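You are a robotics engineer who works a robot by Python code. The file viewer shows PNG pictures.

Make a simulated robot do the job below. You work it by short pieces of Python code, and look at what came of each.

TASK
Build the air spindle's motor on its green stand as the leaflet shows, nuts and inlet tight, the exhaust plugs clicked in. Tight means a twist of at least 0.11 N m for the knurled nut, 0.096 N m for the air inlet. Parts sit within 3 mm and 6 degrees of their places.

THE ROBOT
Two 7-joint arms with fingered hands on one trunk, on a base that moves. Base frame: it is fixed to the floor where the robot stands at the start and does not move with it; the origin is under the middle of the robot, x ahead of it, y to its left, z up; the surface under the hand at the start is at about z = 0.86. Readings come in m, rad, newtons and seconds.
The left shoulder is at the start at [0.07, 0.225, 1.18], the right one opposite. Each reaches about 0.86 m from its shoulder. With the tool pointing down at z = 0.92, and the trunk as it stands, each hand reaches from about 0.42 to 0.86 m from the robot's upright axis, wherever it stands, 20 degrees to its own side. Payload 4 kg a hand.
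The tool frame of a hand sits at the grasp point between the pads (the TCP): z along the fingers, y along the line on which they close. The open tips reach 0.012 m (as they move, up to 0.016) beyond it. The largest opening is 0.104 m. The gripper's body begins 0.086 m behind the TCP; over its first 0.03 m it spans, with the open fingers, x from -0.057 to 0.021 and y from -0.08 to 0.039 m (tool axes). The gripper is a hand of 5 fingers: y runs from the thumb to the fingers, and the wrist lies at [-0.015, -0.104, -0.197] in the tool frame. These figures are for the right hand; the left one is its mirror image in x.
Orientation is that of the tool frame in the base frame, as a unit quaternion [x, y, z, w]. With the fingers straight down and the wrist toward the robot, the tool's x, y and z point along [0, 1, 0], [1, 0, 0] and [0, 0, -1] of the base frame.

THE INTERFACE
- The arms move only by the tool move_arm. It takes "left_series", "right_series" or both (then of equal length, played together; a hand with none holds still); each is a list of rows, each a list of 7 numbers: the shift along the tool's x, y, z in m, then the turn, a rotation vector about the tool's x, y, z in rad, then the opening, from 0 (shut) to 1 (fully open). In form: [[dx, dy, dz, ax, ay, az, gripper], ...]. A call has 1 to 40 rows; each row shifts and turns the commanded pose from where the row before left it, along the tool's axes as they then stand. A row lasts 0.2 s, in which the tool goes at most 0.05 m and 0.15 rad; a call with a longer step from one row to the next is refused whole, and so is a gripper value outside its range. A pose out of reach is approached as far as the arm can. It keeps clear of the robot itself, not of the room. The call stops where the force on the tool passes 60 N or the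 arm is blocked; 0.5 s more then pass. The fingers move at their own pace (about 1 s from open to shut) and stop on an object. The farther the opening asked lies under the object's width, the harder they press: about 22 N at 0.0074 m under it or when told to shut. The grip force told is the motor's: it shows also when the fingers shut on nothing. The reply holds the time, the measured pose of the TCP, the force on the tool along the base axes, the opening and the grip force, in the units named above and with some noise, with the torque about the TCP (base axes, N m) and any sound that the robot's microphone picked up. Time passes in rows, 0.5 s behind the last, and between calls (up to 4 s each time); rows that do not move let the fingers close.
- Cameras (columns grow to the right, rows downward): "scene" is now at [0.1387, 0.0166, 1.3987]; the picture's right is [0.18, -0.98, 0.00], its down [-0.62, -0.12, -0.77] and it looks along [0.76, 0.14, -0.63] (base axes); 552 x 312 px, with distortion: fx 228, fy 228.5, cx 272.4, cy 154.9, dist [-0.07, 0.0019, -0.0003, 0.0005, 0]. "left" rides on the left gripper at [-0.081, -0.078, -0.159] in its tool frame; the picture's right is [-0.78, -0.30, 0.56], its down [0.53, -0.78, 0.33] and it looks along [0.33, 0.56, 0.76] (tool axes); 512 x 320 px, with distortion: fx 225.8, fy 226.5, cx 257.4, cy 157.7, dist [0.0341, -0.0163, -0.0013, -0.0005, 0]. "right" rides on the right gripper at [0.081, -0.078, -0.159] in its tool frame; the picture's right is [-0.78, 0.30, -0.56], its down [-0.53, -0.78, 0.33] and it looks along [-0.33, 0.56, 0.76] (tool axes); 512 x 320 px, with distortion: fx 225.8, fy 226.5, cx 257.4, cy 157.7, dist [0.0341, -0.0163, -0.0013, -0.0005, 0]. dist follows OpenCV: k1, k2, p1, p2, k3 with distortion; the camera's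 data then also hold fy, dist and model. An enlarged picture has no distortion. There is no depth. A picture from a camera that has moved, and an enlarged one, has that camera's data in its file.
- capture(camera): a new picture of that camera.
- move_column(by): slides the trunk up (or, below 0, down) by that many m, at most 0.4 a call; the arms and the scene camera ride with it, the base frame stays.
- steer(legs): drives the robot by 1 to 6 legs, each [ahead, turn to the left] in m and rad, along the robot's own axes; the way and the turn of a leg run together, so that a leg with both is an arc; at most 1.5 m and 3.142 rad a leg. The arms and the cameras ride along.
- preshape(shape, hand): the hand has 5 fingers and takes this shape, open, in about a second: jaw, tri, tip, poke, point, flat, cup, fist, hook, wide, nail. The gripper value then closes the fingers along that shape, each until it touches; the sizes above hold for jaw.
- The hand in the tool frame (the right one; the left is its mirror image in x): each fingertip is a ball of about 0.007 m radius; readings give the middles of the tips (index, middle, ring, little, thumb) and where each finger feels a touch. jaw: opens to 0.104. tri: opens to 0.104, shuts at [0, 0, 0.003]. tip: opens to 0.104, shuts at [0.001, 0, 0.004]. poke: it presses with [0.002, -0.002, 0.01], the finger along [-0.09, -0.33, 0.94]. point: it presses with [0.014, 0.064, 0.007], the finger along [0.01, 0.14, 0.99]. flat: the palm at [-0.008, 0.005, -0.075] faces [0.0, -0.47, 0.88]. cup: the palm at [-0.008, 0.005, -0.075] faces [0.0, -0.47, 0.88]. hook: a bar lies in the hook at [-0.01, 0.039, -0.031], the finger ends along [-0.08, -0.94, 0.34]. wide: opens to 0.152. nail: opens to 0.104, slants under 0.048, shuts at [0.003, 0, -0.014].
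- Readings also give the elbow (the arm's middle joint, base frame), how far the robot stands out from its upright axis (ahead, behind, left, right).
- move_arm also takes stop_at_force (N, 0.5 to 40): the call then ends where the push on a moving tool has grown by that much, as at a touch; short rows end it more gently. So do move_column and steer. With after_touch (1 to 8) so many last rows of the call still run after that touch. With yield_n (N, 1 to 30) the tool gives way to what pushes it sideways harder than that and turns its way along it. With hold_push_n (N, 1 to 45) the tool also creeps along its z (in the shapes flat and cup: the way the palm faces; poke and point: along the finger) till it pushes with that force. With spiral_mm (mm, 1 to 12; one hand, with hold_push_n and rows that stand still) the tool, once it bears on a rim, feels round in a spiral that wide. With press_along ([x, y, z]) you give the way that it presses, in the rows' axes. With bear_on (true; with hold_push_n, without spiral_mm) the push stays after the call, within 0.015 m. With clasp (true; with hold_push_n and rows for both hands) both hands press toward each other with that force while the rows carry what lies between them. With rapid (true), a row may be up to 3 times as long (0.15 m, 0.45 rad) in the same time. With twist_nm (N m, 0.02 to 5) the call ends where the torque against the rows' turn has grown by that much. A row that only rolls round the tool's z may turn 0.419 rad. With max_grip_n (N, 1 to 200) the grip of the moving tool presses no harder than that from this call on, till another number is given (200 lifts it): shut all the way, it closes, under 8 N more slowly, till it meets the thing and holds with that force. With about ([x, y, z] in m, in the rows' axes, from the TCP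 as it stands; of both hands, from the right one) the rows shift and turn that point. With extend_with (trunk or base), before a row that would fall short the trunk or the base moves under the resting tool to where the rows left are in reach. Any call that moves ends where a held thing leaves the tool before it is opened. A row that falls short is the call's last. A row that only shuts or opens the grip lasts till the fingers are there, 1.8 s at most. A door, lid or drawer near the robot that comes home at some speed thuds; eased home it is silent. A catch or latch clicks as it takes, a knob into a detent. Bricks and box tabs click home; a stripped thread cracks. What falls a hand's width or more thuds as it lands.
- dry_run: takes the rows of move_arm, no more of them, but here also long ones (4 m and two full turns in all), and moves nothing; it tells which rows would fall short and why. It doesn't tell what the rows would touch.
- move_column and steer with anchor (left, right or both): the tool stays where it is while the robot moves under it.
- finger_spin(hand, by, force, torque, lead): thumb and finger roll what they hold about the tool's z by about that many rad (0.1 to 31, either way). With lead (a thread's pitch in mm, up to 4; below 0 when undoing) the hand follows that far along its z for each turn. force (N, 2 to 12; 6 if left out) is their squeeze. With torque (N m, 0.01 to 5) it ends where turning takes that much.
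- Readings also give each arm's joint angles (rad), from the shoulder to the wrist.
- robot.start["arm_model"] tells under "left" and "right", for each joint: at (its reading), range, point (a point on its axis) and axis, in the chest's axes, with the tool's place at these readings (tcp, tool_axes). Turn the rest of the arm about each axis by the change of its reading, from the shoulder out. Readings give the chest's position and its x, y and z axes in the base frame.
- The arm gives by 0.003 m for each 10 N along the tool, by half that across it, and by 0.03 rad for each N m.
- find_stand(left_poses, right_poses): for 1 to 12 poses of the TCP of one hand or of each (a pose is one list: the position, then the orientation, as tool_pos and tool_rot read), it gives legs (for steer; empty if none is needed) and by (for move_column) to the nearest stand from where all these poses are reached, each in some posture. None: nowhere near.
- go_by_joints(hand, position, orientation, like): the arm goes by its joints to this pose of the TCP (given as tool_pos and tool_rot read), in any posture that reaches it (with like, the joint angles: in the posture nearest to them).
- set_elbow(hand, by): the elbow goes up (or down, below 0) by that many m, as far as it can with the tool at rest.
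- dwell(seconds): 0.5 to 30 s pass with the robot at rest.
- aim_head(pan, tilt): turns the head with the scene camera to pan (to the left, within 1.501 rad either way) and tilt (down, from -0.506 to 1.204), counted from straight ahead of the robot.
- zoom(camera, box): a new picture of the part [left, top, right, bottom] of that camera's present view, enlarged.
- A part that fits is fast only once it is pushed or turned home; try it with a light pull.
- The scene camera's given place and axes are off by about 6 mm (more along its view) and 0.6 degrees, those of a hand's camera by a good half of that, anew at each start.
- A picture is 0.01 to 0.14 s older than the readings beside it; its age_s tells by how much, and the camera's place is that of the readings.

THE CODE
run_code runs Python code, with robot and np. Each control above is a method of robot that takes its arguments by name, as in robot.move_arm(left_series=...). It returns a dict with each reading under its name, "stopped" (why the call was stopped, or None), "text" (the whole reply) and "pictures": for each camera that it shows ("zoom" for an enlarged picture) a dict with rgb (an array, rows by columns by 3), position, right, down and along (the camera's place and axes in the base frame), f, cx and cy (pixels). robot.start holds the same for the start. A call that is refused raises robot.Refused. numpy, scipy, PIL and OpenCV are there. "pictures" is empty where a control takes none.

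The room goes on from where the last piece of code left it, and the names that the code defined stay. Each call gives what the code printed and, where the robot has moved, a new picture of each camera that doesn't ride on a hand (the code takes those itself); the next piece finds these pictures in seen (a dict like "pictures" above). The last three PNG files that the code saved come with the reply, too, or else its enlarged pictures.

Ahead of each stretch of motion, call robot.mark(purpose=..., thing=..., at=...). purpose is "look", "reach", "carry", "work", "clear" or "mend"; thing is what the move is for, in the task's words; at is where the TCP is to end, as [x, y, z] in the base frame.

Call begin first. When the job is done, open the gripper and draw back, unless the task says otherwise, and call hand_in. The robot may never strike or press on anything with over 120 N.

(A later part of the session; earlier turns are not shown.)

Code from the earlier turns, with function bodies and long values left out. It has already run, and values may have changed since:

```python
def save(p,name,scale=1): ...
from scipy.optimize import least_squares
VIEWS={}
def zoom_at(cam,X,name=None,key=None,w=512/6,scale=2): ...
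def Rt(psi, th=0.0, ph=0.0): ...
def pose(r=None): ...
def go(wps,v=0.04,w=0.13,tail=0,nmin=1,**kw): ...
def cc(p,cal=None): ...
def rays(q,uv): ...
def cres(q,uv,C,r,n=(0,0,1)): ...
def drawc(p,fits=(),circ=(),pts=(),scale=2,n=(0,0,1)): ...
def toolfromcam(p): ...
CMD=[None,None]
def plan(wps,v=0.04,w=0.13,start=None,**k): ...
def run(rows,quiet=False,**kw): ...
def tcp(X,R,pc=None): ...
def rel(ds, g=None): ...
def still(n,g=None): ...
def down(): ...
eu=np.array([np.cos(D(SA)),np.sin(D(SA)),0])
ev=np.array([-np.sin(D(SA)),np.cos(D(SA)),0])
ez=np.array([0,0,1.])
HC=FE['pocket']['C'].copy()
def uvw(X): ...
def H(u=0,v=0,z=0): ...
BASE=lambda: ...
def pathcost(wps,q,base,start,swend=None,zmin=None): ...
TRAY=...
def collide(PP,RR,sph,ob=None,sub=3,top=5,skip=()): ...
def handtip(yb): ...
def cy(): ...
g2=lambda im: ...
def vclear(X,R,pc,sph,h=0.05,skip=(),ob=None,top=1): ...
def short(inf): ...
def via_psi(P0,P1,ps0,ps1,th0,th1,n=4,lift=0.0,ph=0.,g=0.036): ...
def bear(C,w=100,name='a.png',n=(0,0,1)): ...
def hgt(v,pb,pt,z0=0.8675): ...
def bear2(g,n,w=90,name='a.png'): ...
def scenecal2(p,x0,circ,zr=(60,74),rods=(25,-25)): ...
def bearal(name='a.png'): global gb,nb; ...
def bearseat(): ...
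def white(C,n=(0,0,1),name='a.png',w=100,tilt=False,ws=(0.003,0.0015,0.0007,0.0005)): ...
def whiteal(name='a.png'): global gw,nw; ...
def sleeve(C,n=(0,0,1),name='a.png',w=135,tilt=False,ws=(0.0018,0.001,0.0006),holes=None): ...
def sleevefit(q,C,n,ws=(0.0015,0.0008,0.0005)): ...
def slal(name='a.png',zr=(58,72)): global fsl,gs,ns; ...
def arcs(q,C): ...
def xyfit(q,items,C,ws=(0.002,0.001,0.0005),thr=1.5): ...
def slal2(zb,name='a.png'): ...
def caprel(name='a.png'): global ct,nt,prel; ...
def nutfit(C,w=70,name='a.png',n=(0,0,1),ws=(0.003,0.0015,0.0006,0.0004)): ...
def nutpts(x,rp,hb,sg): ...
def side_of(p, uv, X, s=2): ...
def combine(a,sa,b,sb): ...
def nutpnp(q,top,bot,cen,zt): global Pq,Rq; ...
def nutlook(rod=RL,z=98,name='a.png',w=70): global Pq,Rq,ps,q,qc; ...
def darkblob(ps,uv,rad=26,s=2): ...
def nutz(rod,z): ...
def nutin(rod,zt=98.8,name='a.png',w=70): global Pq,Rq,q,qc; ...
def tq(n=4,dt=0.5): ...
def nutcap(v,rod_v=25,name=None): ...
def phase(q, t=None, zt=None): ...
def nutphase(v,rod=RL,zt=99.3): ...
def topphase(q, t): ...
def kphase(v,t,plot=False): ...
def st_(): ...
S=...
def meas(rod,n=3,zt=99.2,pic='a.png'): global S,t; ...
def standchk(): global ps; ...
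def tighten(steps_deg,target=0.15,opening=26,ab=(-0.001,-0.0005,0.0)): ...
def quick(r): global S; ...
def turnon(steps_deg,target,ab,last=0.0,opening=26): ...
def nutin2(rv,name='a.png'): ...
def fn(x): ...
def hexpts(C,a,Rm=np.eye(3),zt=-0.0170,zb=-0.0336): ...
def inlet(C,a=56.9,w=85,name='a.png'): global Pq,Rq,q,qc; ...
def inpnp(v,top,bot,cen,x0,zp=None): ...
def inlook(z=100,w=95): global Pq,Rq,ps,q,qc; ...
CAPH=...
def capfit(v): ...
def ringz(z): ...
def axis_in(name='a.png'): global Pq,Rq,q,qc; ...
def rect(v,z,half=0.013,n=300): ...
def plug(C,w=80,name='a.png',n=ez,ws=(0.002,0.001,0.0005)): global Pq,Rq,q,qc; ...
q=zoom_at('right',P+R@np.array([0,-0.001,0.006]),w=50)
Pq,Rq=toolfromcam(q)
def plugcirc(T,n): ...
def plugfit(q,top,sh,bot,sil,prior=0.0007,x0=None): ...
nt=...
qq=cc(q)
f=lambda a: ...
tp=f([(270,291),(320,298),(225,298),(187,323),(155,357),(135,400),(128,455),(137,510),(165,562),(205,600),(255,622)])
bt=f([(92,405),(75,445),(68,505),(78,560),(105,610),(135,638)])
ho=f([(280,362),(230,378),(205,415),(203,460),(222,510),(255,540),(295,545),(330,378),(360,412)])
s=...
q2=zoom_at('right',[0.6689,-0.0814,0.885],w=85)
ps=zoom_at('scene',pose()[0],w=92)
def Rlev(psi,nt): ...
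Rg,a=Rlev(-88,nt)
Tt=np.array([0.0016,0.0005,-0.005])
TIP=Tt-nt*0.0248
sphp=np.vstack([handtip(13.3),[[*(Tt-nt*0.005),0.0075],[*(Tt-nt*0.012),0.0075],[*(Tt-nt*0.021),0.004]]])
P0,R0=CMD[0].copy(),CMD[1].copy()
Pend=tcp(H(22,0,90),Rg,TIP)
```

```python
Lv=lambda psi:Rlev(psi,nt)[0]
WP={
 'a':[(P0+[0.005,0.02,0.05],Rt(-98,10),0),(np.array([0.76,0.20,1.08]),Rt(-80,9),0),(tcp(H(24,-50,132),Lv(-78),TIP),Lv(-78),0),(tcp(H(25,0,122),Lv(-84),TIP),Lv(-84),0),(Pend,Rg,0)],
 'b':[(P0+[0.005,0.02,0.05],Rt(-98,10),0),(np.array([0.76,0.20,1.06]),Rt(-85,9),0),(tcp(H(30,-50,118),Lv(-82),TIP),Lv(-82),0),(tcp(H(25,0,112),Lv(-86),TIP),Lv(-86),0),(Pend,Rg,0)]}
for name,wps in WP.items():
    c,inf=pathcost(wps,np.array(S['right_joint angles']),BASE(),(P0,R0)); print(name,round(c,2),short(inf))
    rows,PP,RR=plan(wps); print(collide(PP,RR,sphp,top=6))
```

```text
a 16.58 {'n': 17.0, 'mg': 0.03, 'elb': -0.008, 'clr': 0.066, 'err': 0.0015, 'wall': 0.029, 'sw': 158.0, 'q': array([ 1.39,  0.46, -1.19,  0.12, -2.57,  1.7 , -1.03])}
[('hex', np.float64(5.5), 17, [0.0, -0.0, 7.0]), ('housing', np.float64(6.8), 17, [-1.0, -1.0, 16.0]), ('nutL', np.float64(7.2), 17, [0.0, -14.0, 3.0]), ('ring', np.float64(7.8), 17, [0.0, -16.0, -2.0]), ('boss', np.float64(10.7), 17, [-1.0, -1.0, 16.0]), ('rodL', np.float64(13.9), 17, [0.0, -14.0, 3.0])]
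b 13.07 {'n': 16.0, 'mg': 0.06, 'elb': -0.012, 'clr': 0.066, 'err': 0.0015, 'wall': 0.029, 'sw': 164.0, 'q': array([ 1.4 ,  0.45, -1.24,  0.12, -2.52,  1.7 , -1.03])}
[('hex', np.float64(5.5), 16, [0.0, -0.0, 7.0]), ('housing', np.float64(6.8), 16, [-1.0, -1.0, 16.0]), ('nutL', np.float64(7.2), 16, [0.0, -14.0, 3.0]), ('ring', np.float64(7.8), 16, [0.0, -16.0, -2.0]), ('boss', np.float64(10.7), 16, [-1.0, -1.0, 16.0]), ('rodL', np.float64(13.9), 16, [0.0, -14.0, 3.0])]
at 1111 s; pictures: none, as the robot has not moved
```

```python
def mk(u,psi,Rf,zt=90,psh=-72):
    Rg=Rf(psi); sg=np.sign(u)
    return [(P0+[0.005,0.02,0.05],Rt(-98,10),0),(np.array([0.76,0.20,1.06]),Rt(-80,9),0),(tcp(H(u+sg*6,-50,118),Rf(psh),TIP),Rf(psh),0),(tcp(H(u+sg*3,0,114),Rf((psh+psi)/2),TIP),Rf((psh+psi)/2),0),(tcp(H(u,0,zt),Rg,TIP),Rg,0)]
for u in(22,-22):
  for nm,Rf in(('lev',Lv),('th10',lambda p:Rt(p,10)),('half',lambda p:Rt(p,9,-2))):
    for psi in(-95,-88,-80,-72,-64):
        wps=mk(u,psi,Rf,75,max(psi,-72)); c,inf=pathcost(wps,np.array(S['right_joint angles']),BASE(),(P0,R0)); rows,PP,RR=plan(wps)
        print(u,nm,psi,round(c,1),short(inf),[(a,float(b)) for a,b,_,_ in collide(PP,RR,handtip(13.3),top=3,skip=('housing',))])
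```

```text
22 lev -95 15.9 {'n': 17.0, 'mg': 0.05, 'elb': -0.011, 'clr': 0.066, 'err': 0.0201, 'wall': 0.018, 'sw': -17.0, 'q': array([ 1.37,  0.48, -1.19,  0.18, -2.55,  1.79, -0.91])} [('nutL', 0.8), ('ring', 1.0), ('hex', 7.1)]
22 lev -88 19.9 {'n': 17.0, 'mg': 0.01, 'elb': -0.011, 'clr': 0.066, 'err': 0.0042, 'wall': 0.029, 'sw': 163.0, 'q': array([ 1.39,  0.42, -1.21,  0.04, -2.55,  1.65, -1.04])} [('nutL', -0.8), ('ring', 2.0), ('hex', 5.3)]
22 lev -80 7.2 {'n': 17.0, 'mg': 0.11, 'elb': -0.011, 'clr': 0.066, 'err': 0.0, 'wall': 0.043, 'sw': -14.0, 'q': array([ 1.29,  0.64, -1.2 ,  0.52, -2.52,  1.77, -0.99])} [('nutL', -2.0), ('hex', 2.9), ('ring', 3.5)]
22 lev -72 7.2 {'n': 17.0, 'mg': 0.11, 'elb': -0.011, 'clr': 0.066, 'err': 0.0, 'wall': 0.055, 'sw': -12.0, 'q': array([ 1.25,  0.74, -1.21,  0.74, -2.51,  1.76, -1.03])} [('nutL', -2.4), ('hex', 0.3), ('boss', 2.3)]
22 lev -64 3.6 {'n': 17.0, 'mg': 0.16, 'elb': -0.011, 'clr': 0.066, 'err': 0.0, 'wall': 0.07, 'sw': -11.0, 'q': array([ 1.21,  0.82, -1.2 ,  0.89, -2.52,  1.72, -1.09])} [('hex', -2.4), ('nutL', -2.0), ('ring', 0.1)]
22 th10 -95 8.7 {'n': 17.0, 'mg': 0.1, 'elb': -0.011, 'clr': 0.066, 'err': 0.0016, 'wall': 0.027, 'sw': -17.0, 'q': array([ 1.37,  0.47, -1.17,  0.13, -2.51,  1.69, -0.9 ])} [('nutL', 1.4), ('ring', 1.6), ('hex', 5.4)]
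22 th10 -88 4.0 {'n': 17.0, 'mg': 0.16, 'elb': -0.011, 'clr': 0.066, 'err': 0.0, 'wall': 0.037, 'sw': -16.0, 'q': array([ 1.29,  0.64, -1.16,  0.5 , -2.49,  1.78, -0.88])} [('nutL', 0.4), ('ring', 3.3), ('hex', 3.3)]
22 th10 -80 4.0 {'n': 17.0, 'mg': 0.16, 'elb': -0.011, 'clr': 0.066, 'err': 0.0, 'wall': 0.049, 'sw': -14.0, 'q': array([ 1.25,  0.74, -1.17,  0.71, -2.48,  1.77, -0.92])} [('nutL', -0.1), ('hex', 0.8), ('ring', 3.2)]
22 th10 -72 4.0 {'n': 17.0, 'mg': 0.16, 'elb': -0.011, 'clr': 0.066, 'err': 0.0, 'wall': 0.059, 'sw': -13.0, 'q': array([ 1.22,  0.81, -1.18,  0.86, -2.47,  1.73, -0.98])} [('hex', -1.7), ('nutL', -0.1), ('ring', 0.4)]
22 th10 -64 1.9 {'n': 17.0, 'mg': 0.21, 'elb': -0.011, 'clr': 0.066, 'err': 0.0, 'wall': 0.071, 'sw': -11.0, 'q': array([ 1.19,  0.88, -1.17,  0.98, -2.47,  1.68, -1.05])} [('hex', -4.3), ('ring', -2.5), ('boss', 0.4)]
22 half -95 24.6 {'n': 17.0, 'mg': 0.0, 'elb': -0.011, 'clr': 0.066, 'err': 0.0416, 'wall': 0.023, 'sw': 162.0, 'q': array([ 1.42,  0.37, -1.2 ,  0.03, -2.54,  1.63, -0.97])} [('nutL', 1.0), ('ring', 1.0), ('hex', 6.3)]
22 half -88 5.4 {'n': 17.0, 'mg': 0.14, 'elb': -0.011, 'clr': 0.066, 'err': 0.0, 'wall': 0.034, 'sw': -16.0, 'q': array([ 1.33,  0.56, -1.18,  0.35, -2.52,  1.75, -0.93])} [('nutL', -0.3), ('ring', 2.4), ('hex', 4.3)]
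22 half -80 5.4 {'n': 17.0, 'mg': 0.13, 'elb': -0.011, 'clr': 0.066, 'err': 0.0, 'wall': 0.047, 'sw': -14.0, 'q': array([ 1.27,  0.69, -1.18,  0.63, -2.5 ,  1.77, -0.95])} [('nutL', -1.1), ('hex', 1.8), ('ring', 3.8)]
22 half -72 5.4 {'n': 17.0, 'mg': 0.13, 'elb': -0.011, 'clr': 0.066, 'err': 0.0, 'wall': 0.058, 'sw': -12.0, 'q': array([ 1.23,  0.78, -1.19,  0.81, -2.49,  1.75, -1.  ])} [('nutL', -1.2), ('hex', -0.8), ('ring', 1.6)]
22 half -64 2.6 {'n': 17.0, 'mg': 0.19, 'elb': -0.011, 'clr': 0.066, 'err': 0.0, 'wall': 0.071, 'sw': -11.0, 'q': array([ 1.2 ,  0.85, -1.18,  0.94, -2.5 ,  1.7 , -1.06])} [('hex', -3.5), ('ring', -1.3), ('nutL', -0.7)]
-22 lev -95 20.6 {'n': 17.0, 'mg': 0.0, 'elb': -0.011, 'clr': 0.066, 'err': 0.0033, 'wall': 0.061, 'sw': -15.0, 'q': array([ 1.3 ,  0.58, -1.2 ,  0.49, -2.44,  1.93, -0.75])} [('nutR', 3.1), ('hex', 6.3), ('boss', 7.5)]
-22 lev -88 20.2 {'n': 17.0, 'mg': 0.0, 'elb': -0.011, 'clr': 0.066, 'err': 0.0002, 'wall': 0.072, 'sw': -15.0, 'q': array([ 1.26,  0.66, -1.19,  0.69, -2.45,  1.94, -0.78])} [('nutR', 1.5), ('hex', 5.0), ('boss', 6.0)]
-22 lev -80 20.2 {'n': 16.0, 'mg': 0.0, 'elb': -0.011, 'clr': 0.066, 'err': 0.0005, 'wall': 0.086, 'sw': -13.0, 'q': array([ 1.23,  0.74, -1.2 ,  0.86, -2.46,  1.92, -0.83])} [('nutR', 0.2), ('hex', 3.2), ('boss', 4.3)]
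-22 lev -72 20.2 {'n': 16.0, 'mg': 0.0, 'elb': -0.011, 'clr': 0.066, 'err': 0.0005, 'wall': 0.1, 'sw': -11.0, 'q': array([ 1.2 ,  0.81, -1.21,  1.  , -2.46,  1.88, -0.89])} [('nutR', -0.5), ('hex', 1.0), ('boss', 2.7)]
-22 lev -64 12.3 {'n': 16.0, 'mg': 0.06, 'elb': -0.011, 'clr': 0.066, 'err': 0.0, 'wall': 0.115, 'sw': -10.0, 'q': array([ 1.18,  0.87, -1.2 ,  1.11, -2.48,  1.84, -0.96])} [('hex', -1.5), ('nutR', -0.5), ('ring', 1.0)]
-22 th10 -95 18.1 {'n': 17.0, 'mg': 0.01, 'elb': -0.011, 'clr': 0.066, 'err': 0.0, 'wall': 0.07, 'sw': -16.0, 'q': array([ 1.24,  0.69, -1.14,  0.72, -2.42,  1.95, -0.65])} [('nutR', 2.5), ('hex', 7.2), ('boss', 8.1)]
-22 th10 -88 15.3 {'n': 17.0, 'mg': 0.03, 'elb': -0.011, 'clr': 0.066, 'err': 0.0, 'wall': 0.08, 'sw': -15.0, 'q': array([ 1.22,  0.75, -1.15,  0.85, -2.42,  1.93, -0.7 ])} [('nutR', 0.5), ('hex', 5.9), ('boss', 6.5)]
-22 th10 -80 13.3 {'n': 16.0, 'mg': 0.05, 'elb': -0.011, 'clr': 0.066, 'err': 0.0, 'wall': 0.092, 'sw': -13.0, 'q': array([ 1.2 ,  0.81, -1.17,  0.98, -2.42,  1.89, -0.77])} [('nutR', -1.3), ('hex', 4.1), ('boss', 4.7)]
-22 th10 -72 12.9 {'n': 16.0, 'mg': 0.05, 'elb': -0.011, 'clr': 0.066, 'err': 0.0, 'wall': 0.104, 'sw': -11.0, 'q': array([ 1.18,  0.87, -1.18,  1.09, -2.42,  1.84, -0.84])} [('nutR', -2.4), ('hex', 2.0), ('boss', 2.8)]
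-22 th10 -64 6.4 {'n': 16.0, 'mg': 0.12, 'elb': -0.011, 'clr': 0.066, 'err': 0.0, 'wall': 0.117, 'sw': -10.0, 'q': array([ 1.15,  0.92, -1.18,  1.19, -2.44,  1.79, -0.92])} [('nutR', -2.7), ('hex', -0.3), ('boss', 1.0)]
-22 half -95 20.2 {'n': 17.0, 'mg': 0.0, 'elb': -0.011, 'clr': 0.066, 'err': 0.0, 'wall': 0.066, 'sw': -16.0, 'q': array([ 1.27,  0.64, -1.16,  0.63, -2.44,  1.95, -0.69])} [('nutR', 2.9), ('hex', 6.8), ('boss', 7.9)]
-22 half -88 17.9 {'n': 17.0, 'mg': 0.02, 'elb': -0.011, 'clr': 0.066, 'err': 0.0, 'wall': 0.077, 'sw': -15.0, 'q': array([ 1.24,  0.71, -1.17,  0.78, -2.44,  1.94, -0.73])} [('nutR', 1.1), ('hex', 5.5), ('boss', 6.3)]
-22 half -80 16.5 {'n': 16.0, 'mg': 0.03, 'elb': -0.011, 'clr': 0.066, 'err': 0.0, 'wall': 0.089, 'sw': -13.0, 'q': array([ 1.21,  0.78, -1.18,  0.93, -2.44,  1.91, -0.79])} [('nutR', -0.5), ('hex', 3.7), ('boss', 4.6)]
-22 half -72 16.4 {'n': 16.0, 'mg': 0.03, 'elb': -0.011, 'clr': 0.066, 'err': 0.0, 'wall': 0.103, 'sw': -11.0, 'q': array([ 1.19,  0.84, -1.19,  1.05, -2.44,  1.87, -0.86])} [('nutR', -1.4), ('hex', 1.7), ('boss', 2.8)]
-22 half -64 9.0 {'n': 16.0, 'mg': 0.09, 'elb': -0.011, 'clr': 0.066, 'err': 0.0, 'wall': 0.117, 'sw': -10.0, 'q': array([ 1.16,  0.9 , -1.19,  1.16, -2.46,  1.81, -0.94])} [('nutR', -1.6), ('hex', -0.7), ('boss', 1.1)]
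at 1111 s; pictures: none, as the robot has not moved
```

```python
Rf=lambda p:Rt(p,8.5,-2)
wps=mk(22,-88,Rf,91,-78); c,inf=pathcost(wps,np.array(S['right_joint angles']),BASE(),(P0,R0)); rows,PP,RR=plan(wps); print(short(inf),collide(PP,RR,sphp,top=4))
robot.mark(purpose='carry',thing='exhaust plug',at=[float(x) for x in wps[-1][0]])
r=go(wps[:-1]+[(tcp(H(22.5,0,96),Rf(-88),TIP),Rf(-88),0)],tail=1); quick(r)
P,R=pose(); print('tip uvw',(uvw(P+R@TIP-HC)*1e3).round(1))
q=zoom_at('right',H(14,0,92),w=85); Pq,Rq=toolfromcam(q); save({'rgb':g2(drawc(q,[],circ=plugcirc(Pq+Rq@Tt,Rq@nt)+[(H(22,0,82.8),0.00433)]))},'a.png')
ps=zoom_at('scene',H(5,0,100),w=60); save({'rgb':g2(ps['rgb'])},'b.png',2)
```

```text
{'n': 16.0, 'mg': 0.1, 'elb': -0.011, 'clr': 0.066, 'err': 0.0, 'wall': 0.032, 'sw': -16.0, 'q': array([ 1.35,  0.58, -1.2 ,  0.37, -2.51,  1.78, -0.95])} [('hex', np.float64(5.5), 16, [0.0, -0.0, 7.0]), ('ring', np.float64(7.0), 16, [0.0, -18.0, -6.0]), ('housing', np.float64(7.8), 16, [-1.0, -1.0, 16.0]), ('nutL', np.float64(8.2), 16, [0.0, -14.0, 3.0])]
time_s 1114.4 | stopped None | right_tool_pos [0.8708, 0.4382, 1.079] | right_force [1.1, 0.0, 0.1] | right_torque [0.0, 0.02, -0.01] | right_finger_gap 0.008 | right_finger_force 6.7 | right_joint angles [1.386, 0.579, -1.34, 0.379, -2.381, 1.775, -0.923] | 
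  >> right_touch: [[0.0011, 0.0068, 0.0035], -, -, -, [-0.0004, -0.0079, 0.0033]]
  >> right joints allow a turn about the tool's z of: [0.0, -2.269]
  >> stops so far: 1
  meas-cmd mm [ 0.1  1.5 -0.6] deg [-0.21 -0.19 -0.03] ypt [-88.33, 8.68, -2.2] swivel,clear (-8.9, 0.128)
  t 1114.4 tz -0.01 F tool [1.1 0.  0.1] grip 6.7 gap 0.008 psi -88.3 [0.8708 0.4382 1.079 ] None []
   idx [ 1.5 11.8  4.1] thb [  1.8 -14.2   2.8] touch [[1.1, 6.8, 3.5], None, None, None, [-0.4, -7.9, 3.3]]
tip uvw [22.2  1.4 95.4]
at 1114 s; pictures: scene, a.png, b.png
```

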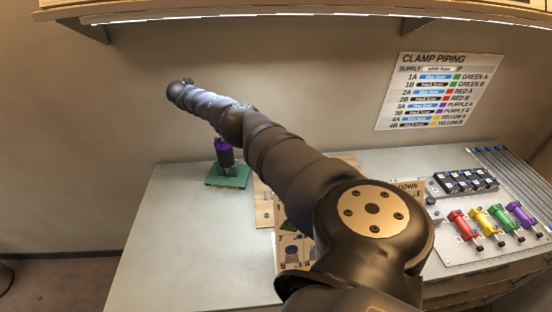

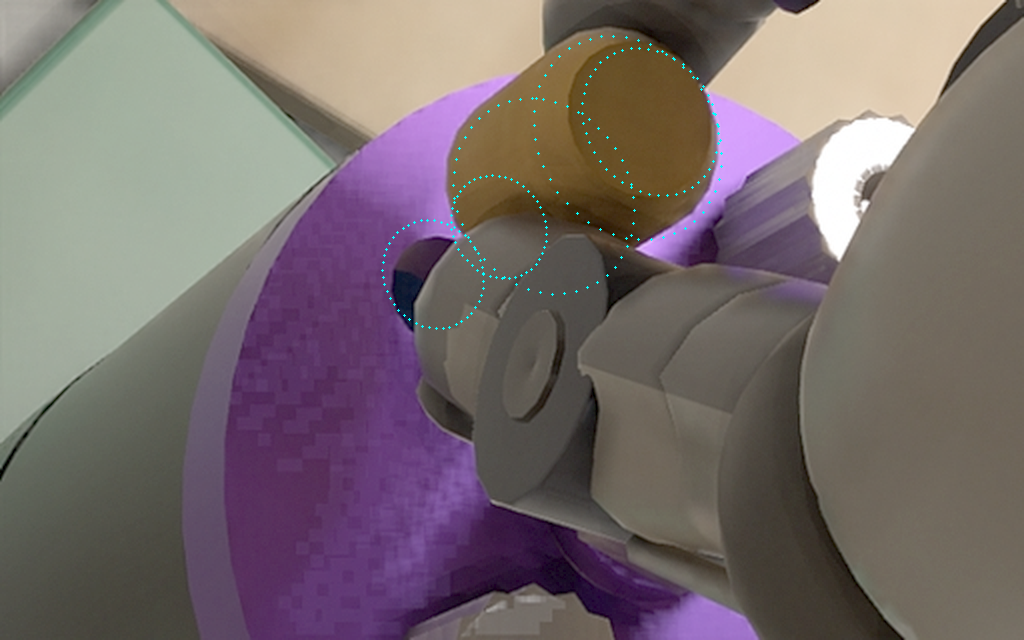

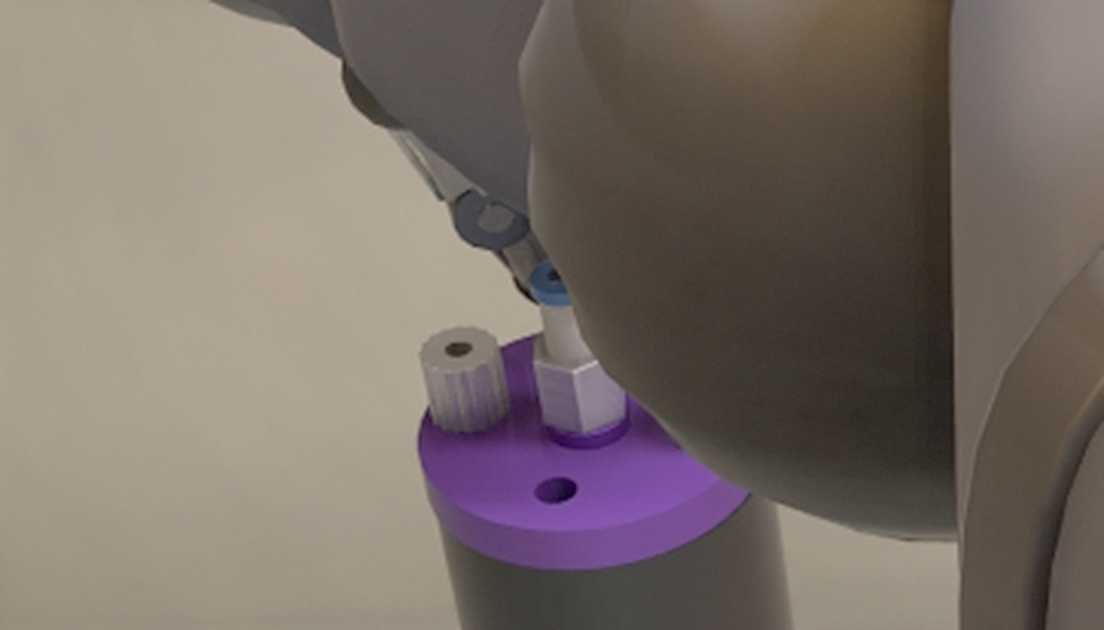

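```python
q=zoom_at('right',H(22,-1,99),w=50); Pq,Rq=toolfromcam(q); save({'rgb':g2(q['rgb'])},'a.png',2)
v=zoom_at('right',H(8,0,83),w=110); fk=capfit(v); save({'rgb':g2(drawc(v,[fk]))},'b.png'); print(Pq-pose()[0], toolfromcam(v)[0]-Pq)
print(CAPH)
```

```text
cap [-1.43  0.39 82.39] -17.6 [22, 16, 30, 1, 9]
[-0.0008 -0.0018 -0.0004] [0. 0. 0.]
[(0.022, 0, 0.0043, 0, 'y', 1), (0.022, 180, 0.0043, 0, 'y', 1), (0, 0, 0.0345, 0, 'y', 0), (0, 0, 0.00465, 0.004, 'y', 1), (0, 0, 0.0087, 0.004, 'y', 0)]
at 1114 s; pictures: a.png, b.png
```

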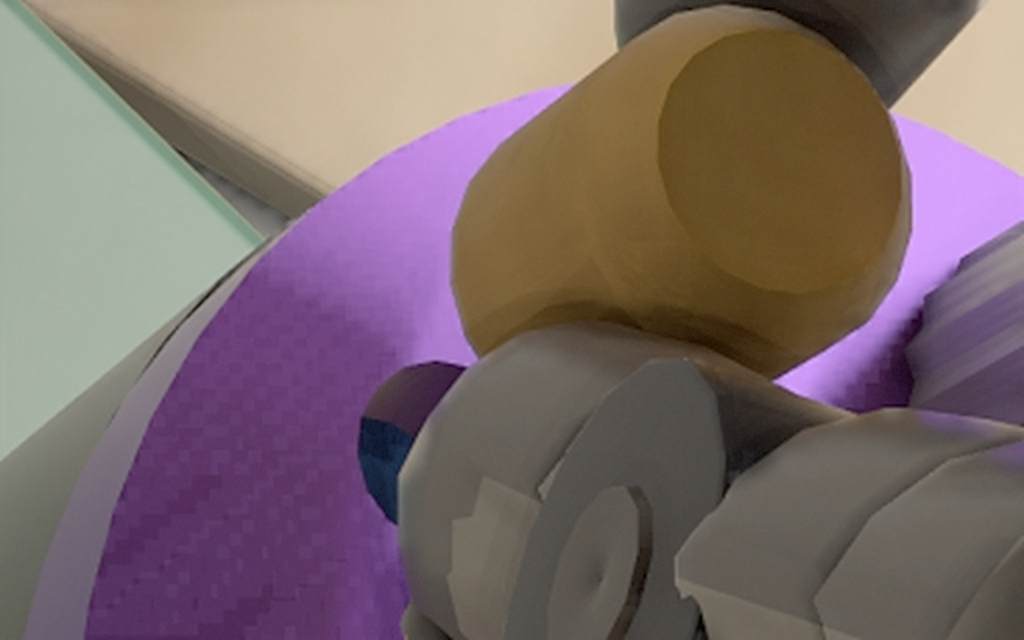

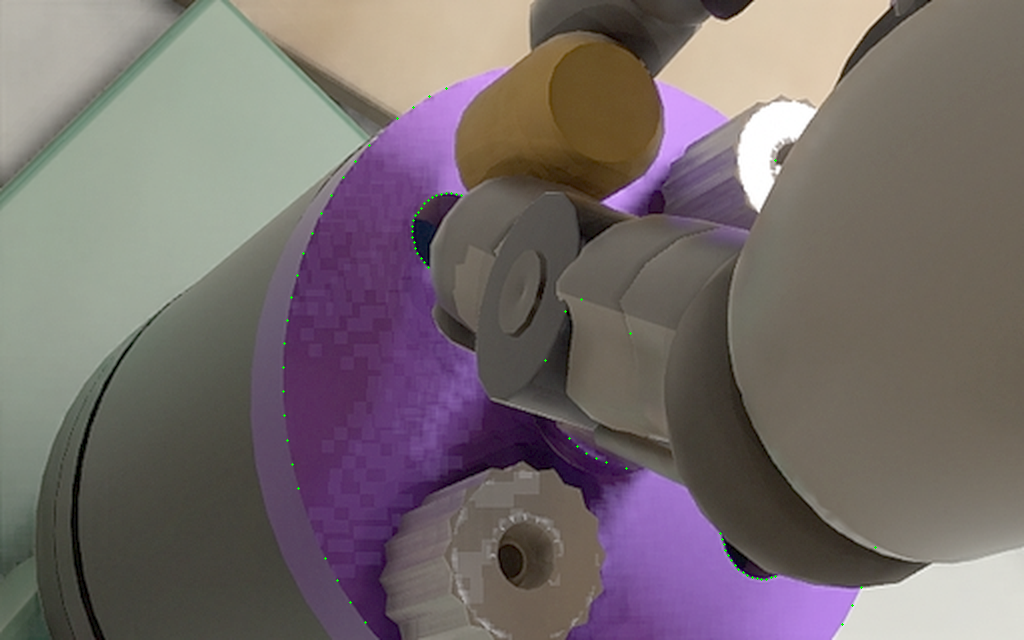

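```python
Tt2,nt2=plugfit(q,[(657,135),(662,180),(685,225),(715,262),(750,287),(790,293),(840,280),(880,245),(900,195),(895,135),(850,65),(800,33),(760,28),(715,40),(680,75)],
 [(740,5),(690,12),(650,32),(912,200),(908,245),(870,320)],[(470,185),(453,230),(452,280),(465,330),(478,355)],[(500,150),(560,100),(620,55),(850,335),(810,358),(778,378)])
hole=fk['geo'][0][0]; print('hole',(uvw(hole-HC)*1e3).round(2))
tip=Pq+Rq@(Tt2-nt2*0.0248); print('tip',(uvw(tip-HC)*1e3).round(2),'top',(uvw(Pq+Rq@Tt2-HC)*1e3).round(2),'axis uv',np.rad2deg(uvw(Rq@nt2)[:2]).round(1))
print('ray per z',(uvw(hole-cc(q)['position'])/(hole-cc(q)['position'])[2]).round(2))
```

```text
top in tool [ 3.37 -0.6  -6.95] axis in tool [ 0.139  0.058 -0.989] grip [ 1.89 -1.22  3.5 ] rt 5.50 rms 1.42 world tilt [-0.6 -1.1]
hole [20.57  0.36 82.39]
tip [22.85  0.66 97.1 ] top [ 22.74   0.12 121.9 ] axis uv [-0.2 -1.3]
ray per z [0.13 0.49 1.  ]
at 1114 s; pictures: b.png
```

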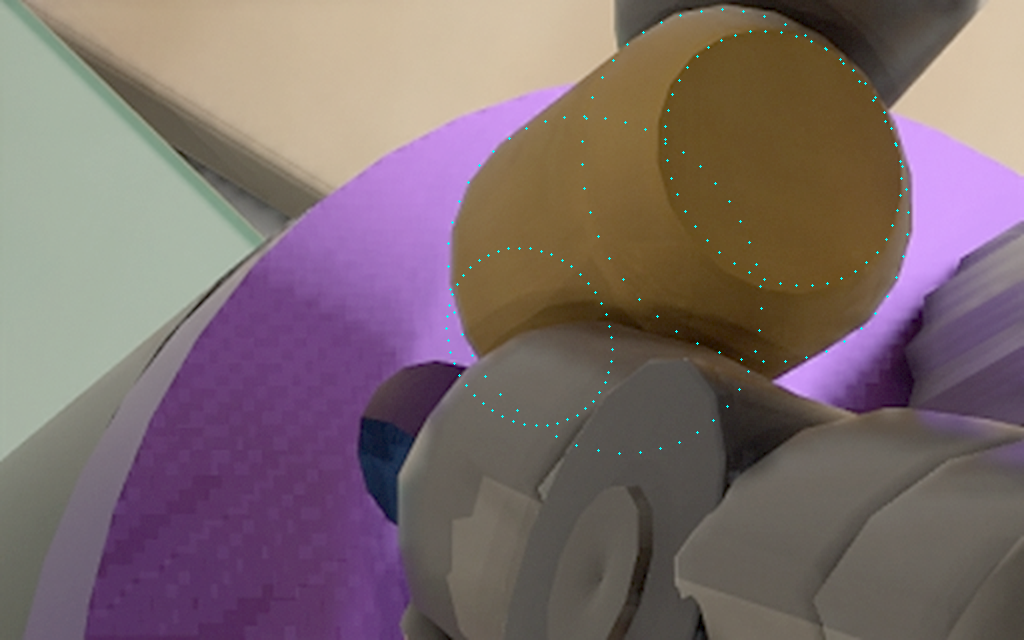

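```python
d=(eu*-2.1+ev*0.3)*1e-3
r=run(rel([d*0.7+[0,0,-0.005],d*0.3+[0,0,-0.005]]),stop_at_force=3); quick(r)
def rechk(hu=22,zc=90):
    global q,v,fk,Pq,Rq
    v=zoom_at('right',H(8*np.sign(hu),0,83),w=110); fk=capfit(v); Pq,Rq=toolfromcam(v)
    hole=fk['geo'][0 if hu>0 else 1][0]; tip=Pq+Rq@(Tt3-nt2*0.0248); print('hole',(uvw(hole-HC)*1e3).round(2),'tip',(uvw(tip-HC)*1e3).round(2),'tip-hole',(uvw(tip-hole)*1e3).round(2))
    q=zoom_at('right',Pq+Rq@(Tt3-nt2*0.014),w=55); Pq,Rq=toolfromcam(q); n=Rq@nt2; T=Pq+Rq@Tt3
    save({'rgb':g2(drawc(q,[],circ=[(T,0.0055*0.992,n),(T-n*0.0033,0.0073,n),(T-n*0.0165,0.0072,n),(T-n*0.0248,0.004,n),(hole,0.00433)]))},'a.png'); save({'rgb':g2(drawc(v,[fk]))},'b.png')
cam=np.array([0.081,-0.078,-0.159]); ry=(Tt2-cam)/(Tt2-cam)[2]; Tt3=Tt2+ry*0.0013; print(Tt3*1e3)
rechk()
```

```text
time_s 1115.2 | stopped None | right_tool_pos [0.8695, 0.4378, 1.0697] | right_force [-0.4, 0.2, -0.3] | right_torque [0.0, 0.02, -0.01] | right_finger_gap 0.008 | right_finger_force 6.8 | right_joint angles [1.368, 0.574, -1.34, 0.375, -2.375, 1.761, -0.911] | 
  >> right_touch: [[0.0011, 0.0064, 0.0044], -, -, -, [-0.0005, -0.0079, 0.0037]]
  >> right joints allow a turn about the tool's z of: [0.0, -2.269]
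  >> stops so far: 1
  meas-cmd mm [ 0.6 -0.4  0.3] deg [-0.14 -0.12 -0.02] ypt [-88.33, 8.68, -2.2] swivel,clear (-8.5, 0.124)
  t 1115.2 tz -0.01 F tool [-0.4 -0.2  0.2] grip 6.8 gap 0.008 psi -88.3 [0.8695 0.4378 1.0697] None []
   idx [ 1.5 11.8  4.1] thb [  1.8 -14.2   2.8] touch [[1.1, 6.4, 4.4], None, None, None, [-0.5, -7.9, 3.7]]
[ 2.7018  0.0593 -5.647 ]
cap [-2.15  1.34 83.  ] -13.5 [7, 0, 33, 1, 4]
hole [19.79  2.9  83.  ] tip [19.85  0.59 84.47] tip-hole [ 0.05 -2.31  1.47]
at 1115 s; pictures: scene, a.png, b.png
```

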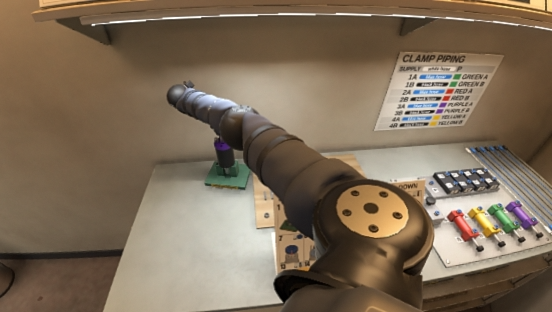

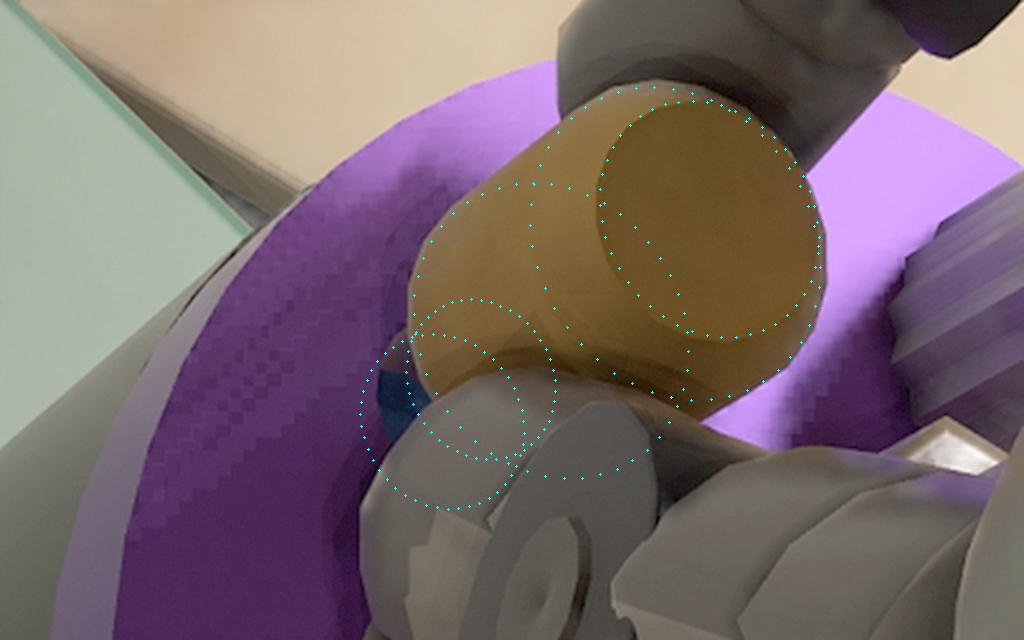

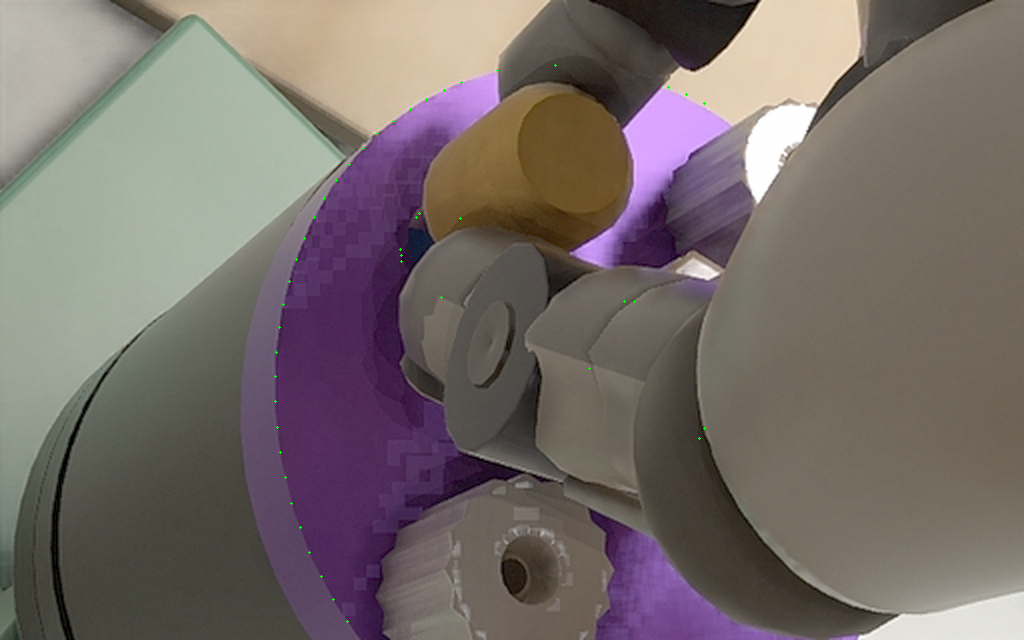

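```python
robot.mark(purpose='work',thing='exhaust plug',at=[float(x) for x in CMD[0]+[0,0,-0.011]])
r=run(rel([[0,0,-0.002]]*5),stop_at_force=3); quick(r)
print('TCP h',(pose()[0][2]-HC[2])*1e3)
rechk()
```

```text
time_s 1116.4 | stopped stopped in row 3 (right hand): the force on the tool changed by as much as was asked; the commanded pose now lies on the row's line, as far along as the tool got | right_tool_pos [0.8691, 0.4362, 1.0672] | right_force [0.1, 0.1, 0.3] | right_torque [0.02, -0.03, -0.03] | right_finger_gap 0.008 | right_finger_force 6.8 | right_joint angles [1.368, 0.569, -1.342, 0.365, -2.375, 1.754, -0.915] | 
  >> right_touch: [[0.0, 0.0073, 0.0043], -, -, -, [0.0004, -0.0079, 0.0026]]
  >> right joints allow a turn about the tool's z of: [0.0, -2.269]
  >> stops so far: 1
  >> stopped in row 3 (right hand): the force on the tool changed by as much as was asked; the commanded pose now lies on the row's line, as far along as the tool got
  meas-cmd mm [ 0.2 -2.   7.8] deg [-0.14 -0.12 -0.02] ypt [-88.33, 8.68, -2.2] swivel,clear (-8.4, 0.124)
  t 1116.4 tz -0.03 F tool [ 0.1 -0.1 -0.3] grip 6.8 gap 0.008 psi -88.3 [0.8691 0.4362 1.0672] stopped in row 3 (right hand): the force on the tool changed by as much as was asked; the commanded pose now lies on the row's line, as far along as the tool got []
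   idx [ 1.5 11.8  4.1] thb [  0.9 -12.9   2.8] touch [[0.0, 7.3, 4.3], None, None, None, [0.4, -7.9, 2.6]]
TCP h 103.19999999999996
cap [-2.13  0.56 84.09] -12.8 [6, 1, 33, 0, 3]
hole [19.79  2.39 84.09] tip [19.98 -0.43 84.16] tip-hole [ 0.19 -2.82  0.07]
at 1116 s; pictures: scene, a.png, b.png
```

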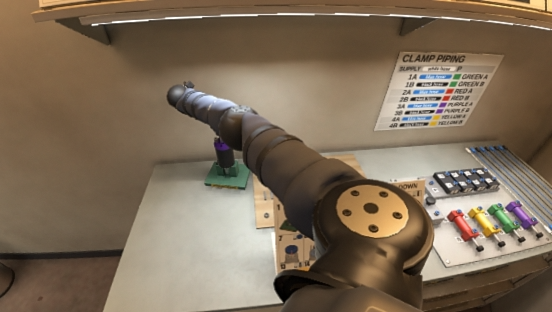

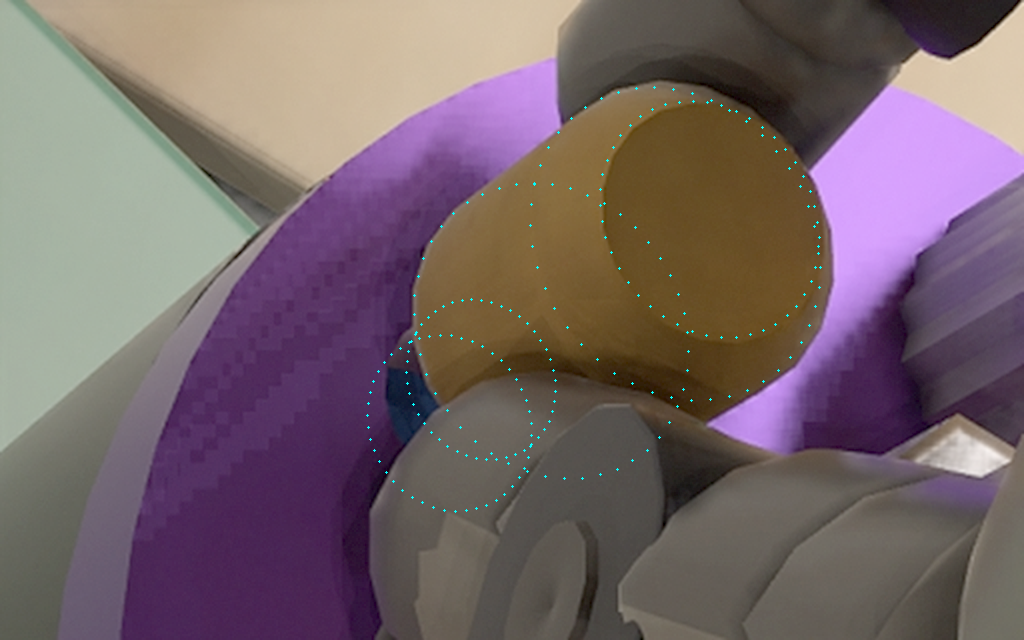

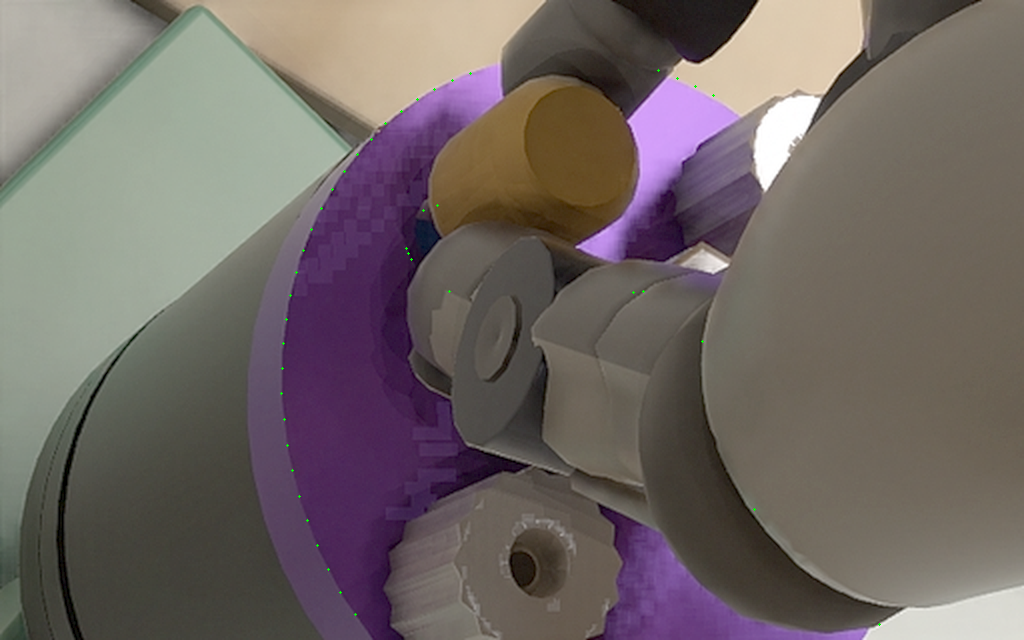

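```python
r=run(still(8),hold_push_n=4,press_along=down()); quick(r)
print('TCP h',(pose()[0][2]-HC[2])*1e3,'F uvw',uvw(np.array(r.get('right_mean force',r['right_force']))).round(1)); print(r['text'][-500:])
rechk()
```

```text
time_s 1118.2 | stopped None | right_tool_pos [0.869, 0.4362, 1.0667] | right_force [0.6, 0.5, 3.6] | right_torque [-0.02, -0.01, -0.04] | right_finger_gap 0.0081 | right_finger_force 6.7 | right_joint angles [1.368, 0.564, -1.342, 0.353, -2.375, 1.749, -0.916] | 
  >> right_mean force: [0.54, 0.4, 3.39]
  >> right_touch: [[0.0013, 0.0062, 0.0041], -, -, -, [-0.0002, -0.008, 0.0037]]
  >> right joints allow a turn about the tool's z of: [0.0, -2.269]
  >> stops so far: 1
  meas-cmd mm [ 0.1 -2.  -0.5] deg [-0.13 -0.24 -0.13] ypt [-88.44, 8.8, -2.19] swivel,clear (-8.4, 0.125)
  t 1118.2 tz -0.04 F tool [ 1.1 -0.3 -3.3] grip 6.7 gap 0.0081 psi -88.4 [0.869  0.4362 1.0667] None []
   idx [ 1.5 11.8  4.1] thb [  0.9 -12.9   2.8] touch [[1.3, 6.2, 4.1], None, None, None, [-0.2, -8.0, 3.7]]
TCP h 102.70000000000002 F uvw [0.4 0.5 3.4]
-0.008, 0.0037]]
right_joint angles: [1.368, 0.564, -1.342, 0.353, -2.375, 1.749, -0.916]
right_elbow: [0.566, 0.3747, 1.2942]
right joints allow a turn about the tool's z of: [0.0, -2.269]
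trunk travel left (down, up): [-0.845, 0.095]
robot x, y, heading: [0.0424, 0.3546, 0.878]
stands out: [0.702, 0.27, 0.611, 0.608]
chest position: [0.0417, 0.3543, 1.3489]
chest axes: [[0.6434, 0.7655, 0.0002], [-0.7655, 0.6434, -0.0004], [-0.0005, 0.0001, 1.0]]
head pan, tilt: [-1.049, 0.723]
stops so far: 1
cap [-2.08  0.39 83.77] -13.1 [6, 1, 32, 2, 3]
hole [19.85  2.12 83.77] tip [19.91 -0.4  83.65] tip-hole [ 0.05 -2.51 -0.13]
at 1118 s; pictures: scene, a.png, b.png
```

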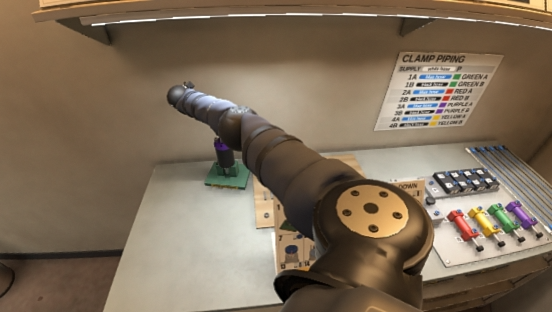

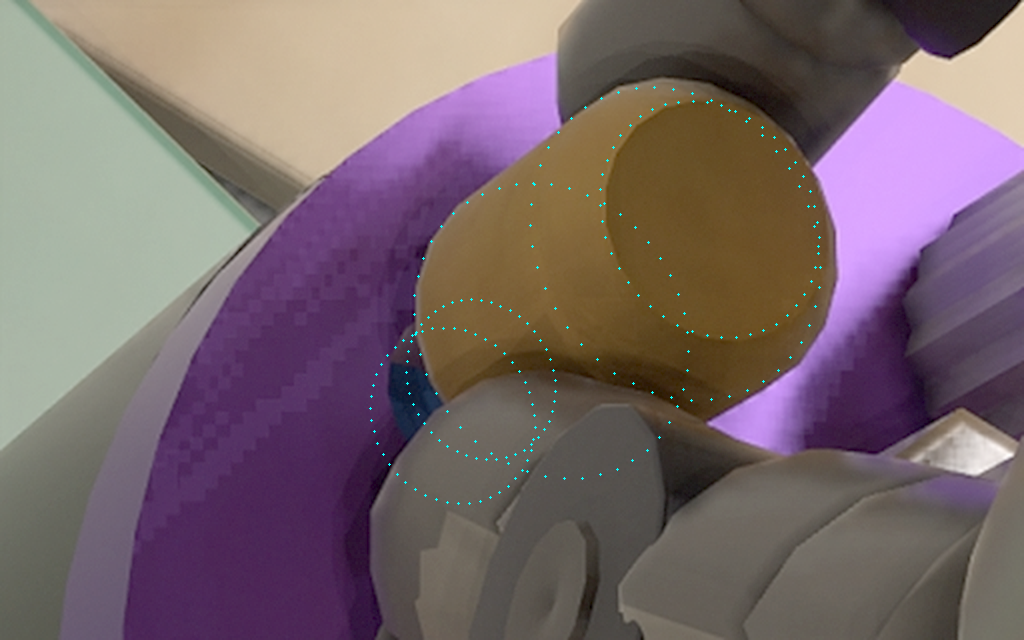

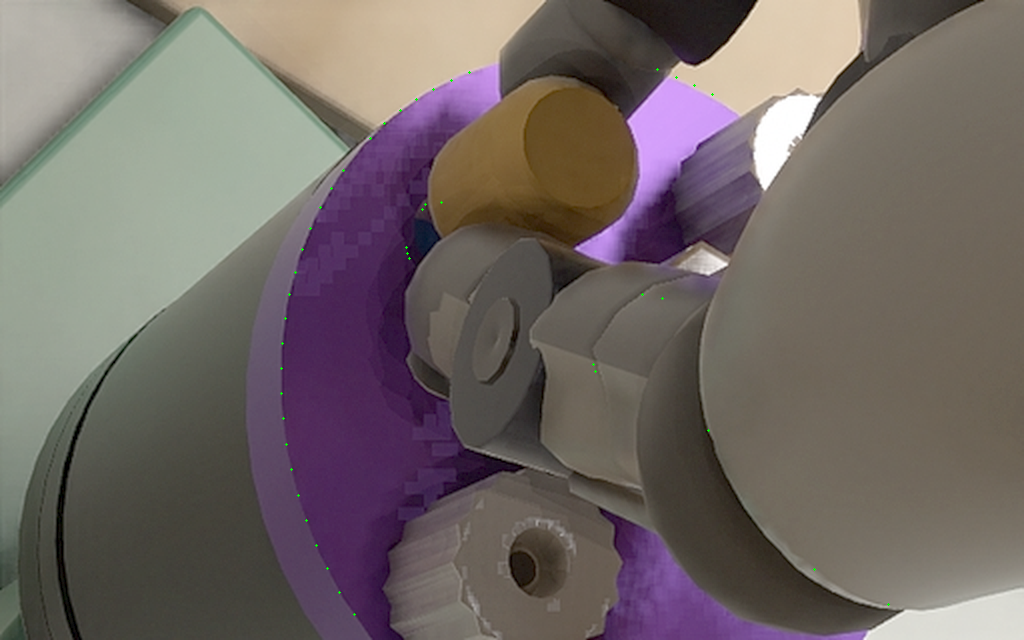

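```python
d=(eu*0.11+ev*0.43)*1e-3
r=run(rel([d]*4)+still(4),hold_push_n=3,press_along=down()); quick(r)
print('TCP h',(pose()[0][2]-HC[2])*1e3,'F uvw',uvw(np.array(r.get('right_mean force',r['right_force']))).round(1))
rechk()
```

```text
time_s 1120.2 | stopped None | right_tool_pos [0.8695, 0.439, 1.0625] | right_force [0.4, -1.3, -0.2] | right_torque [0.01, 0.02, 0.02] | right_finger_gap 0.008 | right_finger_force 6.5 | right_joint angles [1.37, 0.529, -1.346, 0.284, -2.377, 1.721, -0.935] | 
  >> right_mean force: [-0.44, -0.28, -0.26]
  >> right_touch: [[0.0018, 0.0072, 0.0037], -, -, -, [0.0003, -0.0085, 0.0031]]
  >> right joints allow a turn about the tool's z of: [0.0, -2.269]
  >> stops so far: 1
  meas-cmd mm [-0.3 -0.7 -4.2] deg [-0.13 -0.24 -0.13] ypt [-88.44, 8.8, -2.19] swivel,clear (-8.3, 0.127)
  t 1120.2 tz 0.02 F tool [-0.5  0.3  0.2] grip 6.5 gap 0.008 psi -88.4 [0.8695 0.439  1.0625] None []
   idx [ 1.5 11.8  4.1] thb [  0.9 -12.9   2.8] touch [[1.8, 7.2, 3.7], None, None, None, [0.3, -8.5, 3.1]]
TCP h 98.50000000000003 F uvw [-0.3 -0.4 -0.3]
cap [-1.47  1.22 84.54] -18.2 [5, 6, 33, 2, 7]
hole [20.53  0.98 84.54] tip [21.07  2.42 78.95] tip-hole [ 0.54  1.43 -5.59]
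at 1120 s; pictures: scene, a.png, b.png
```

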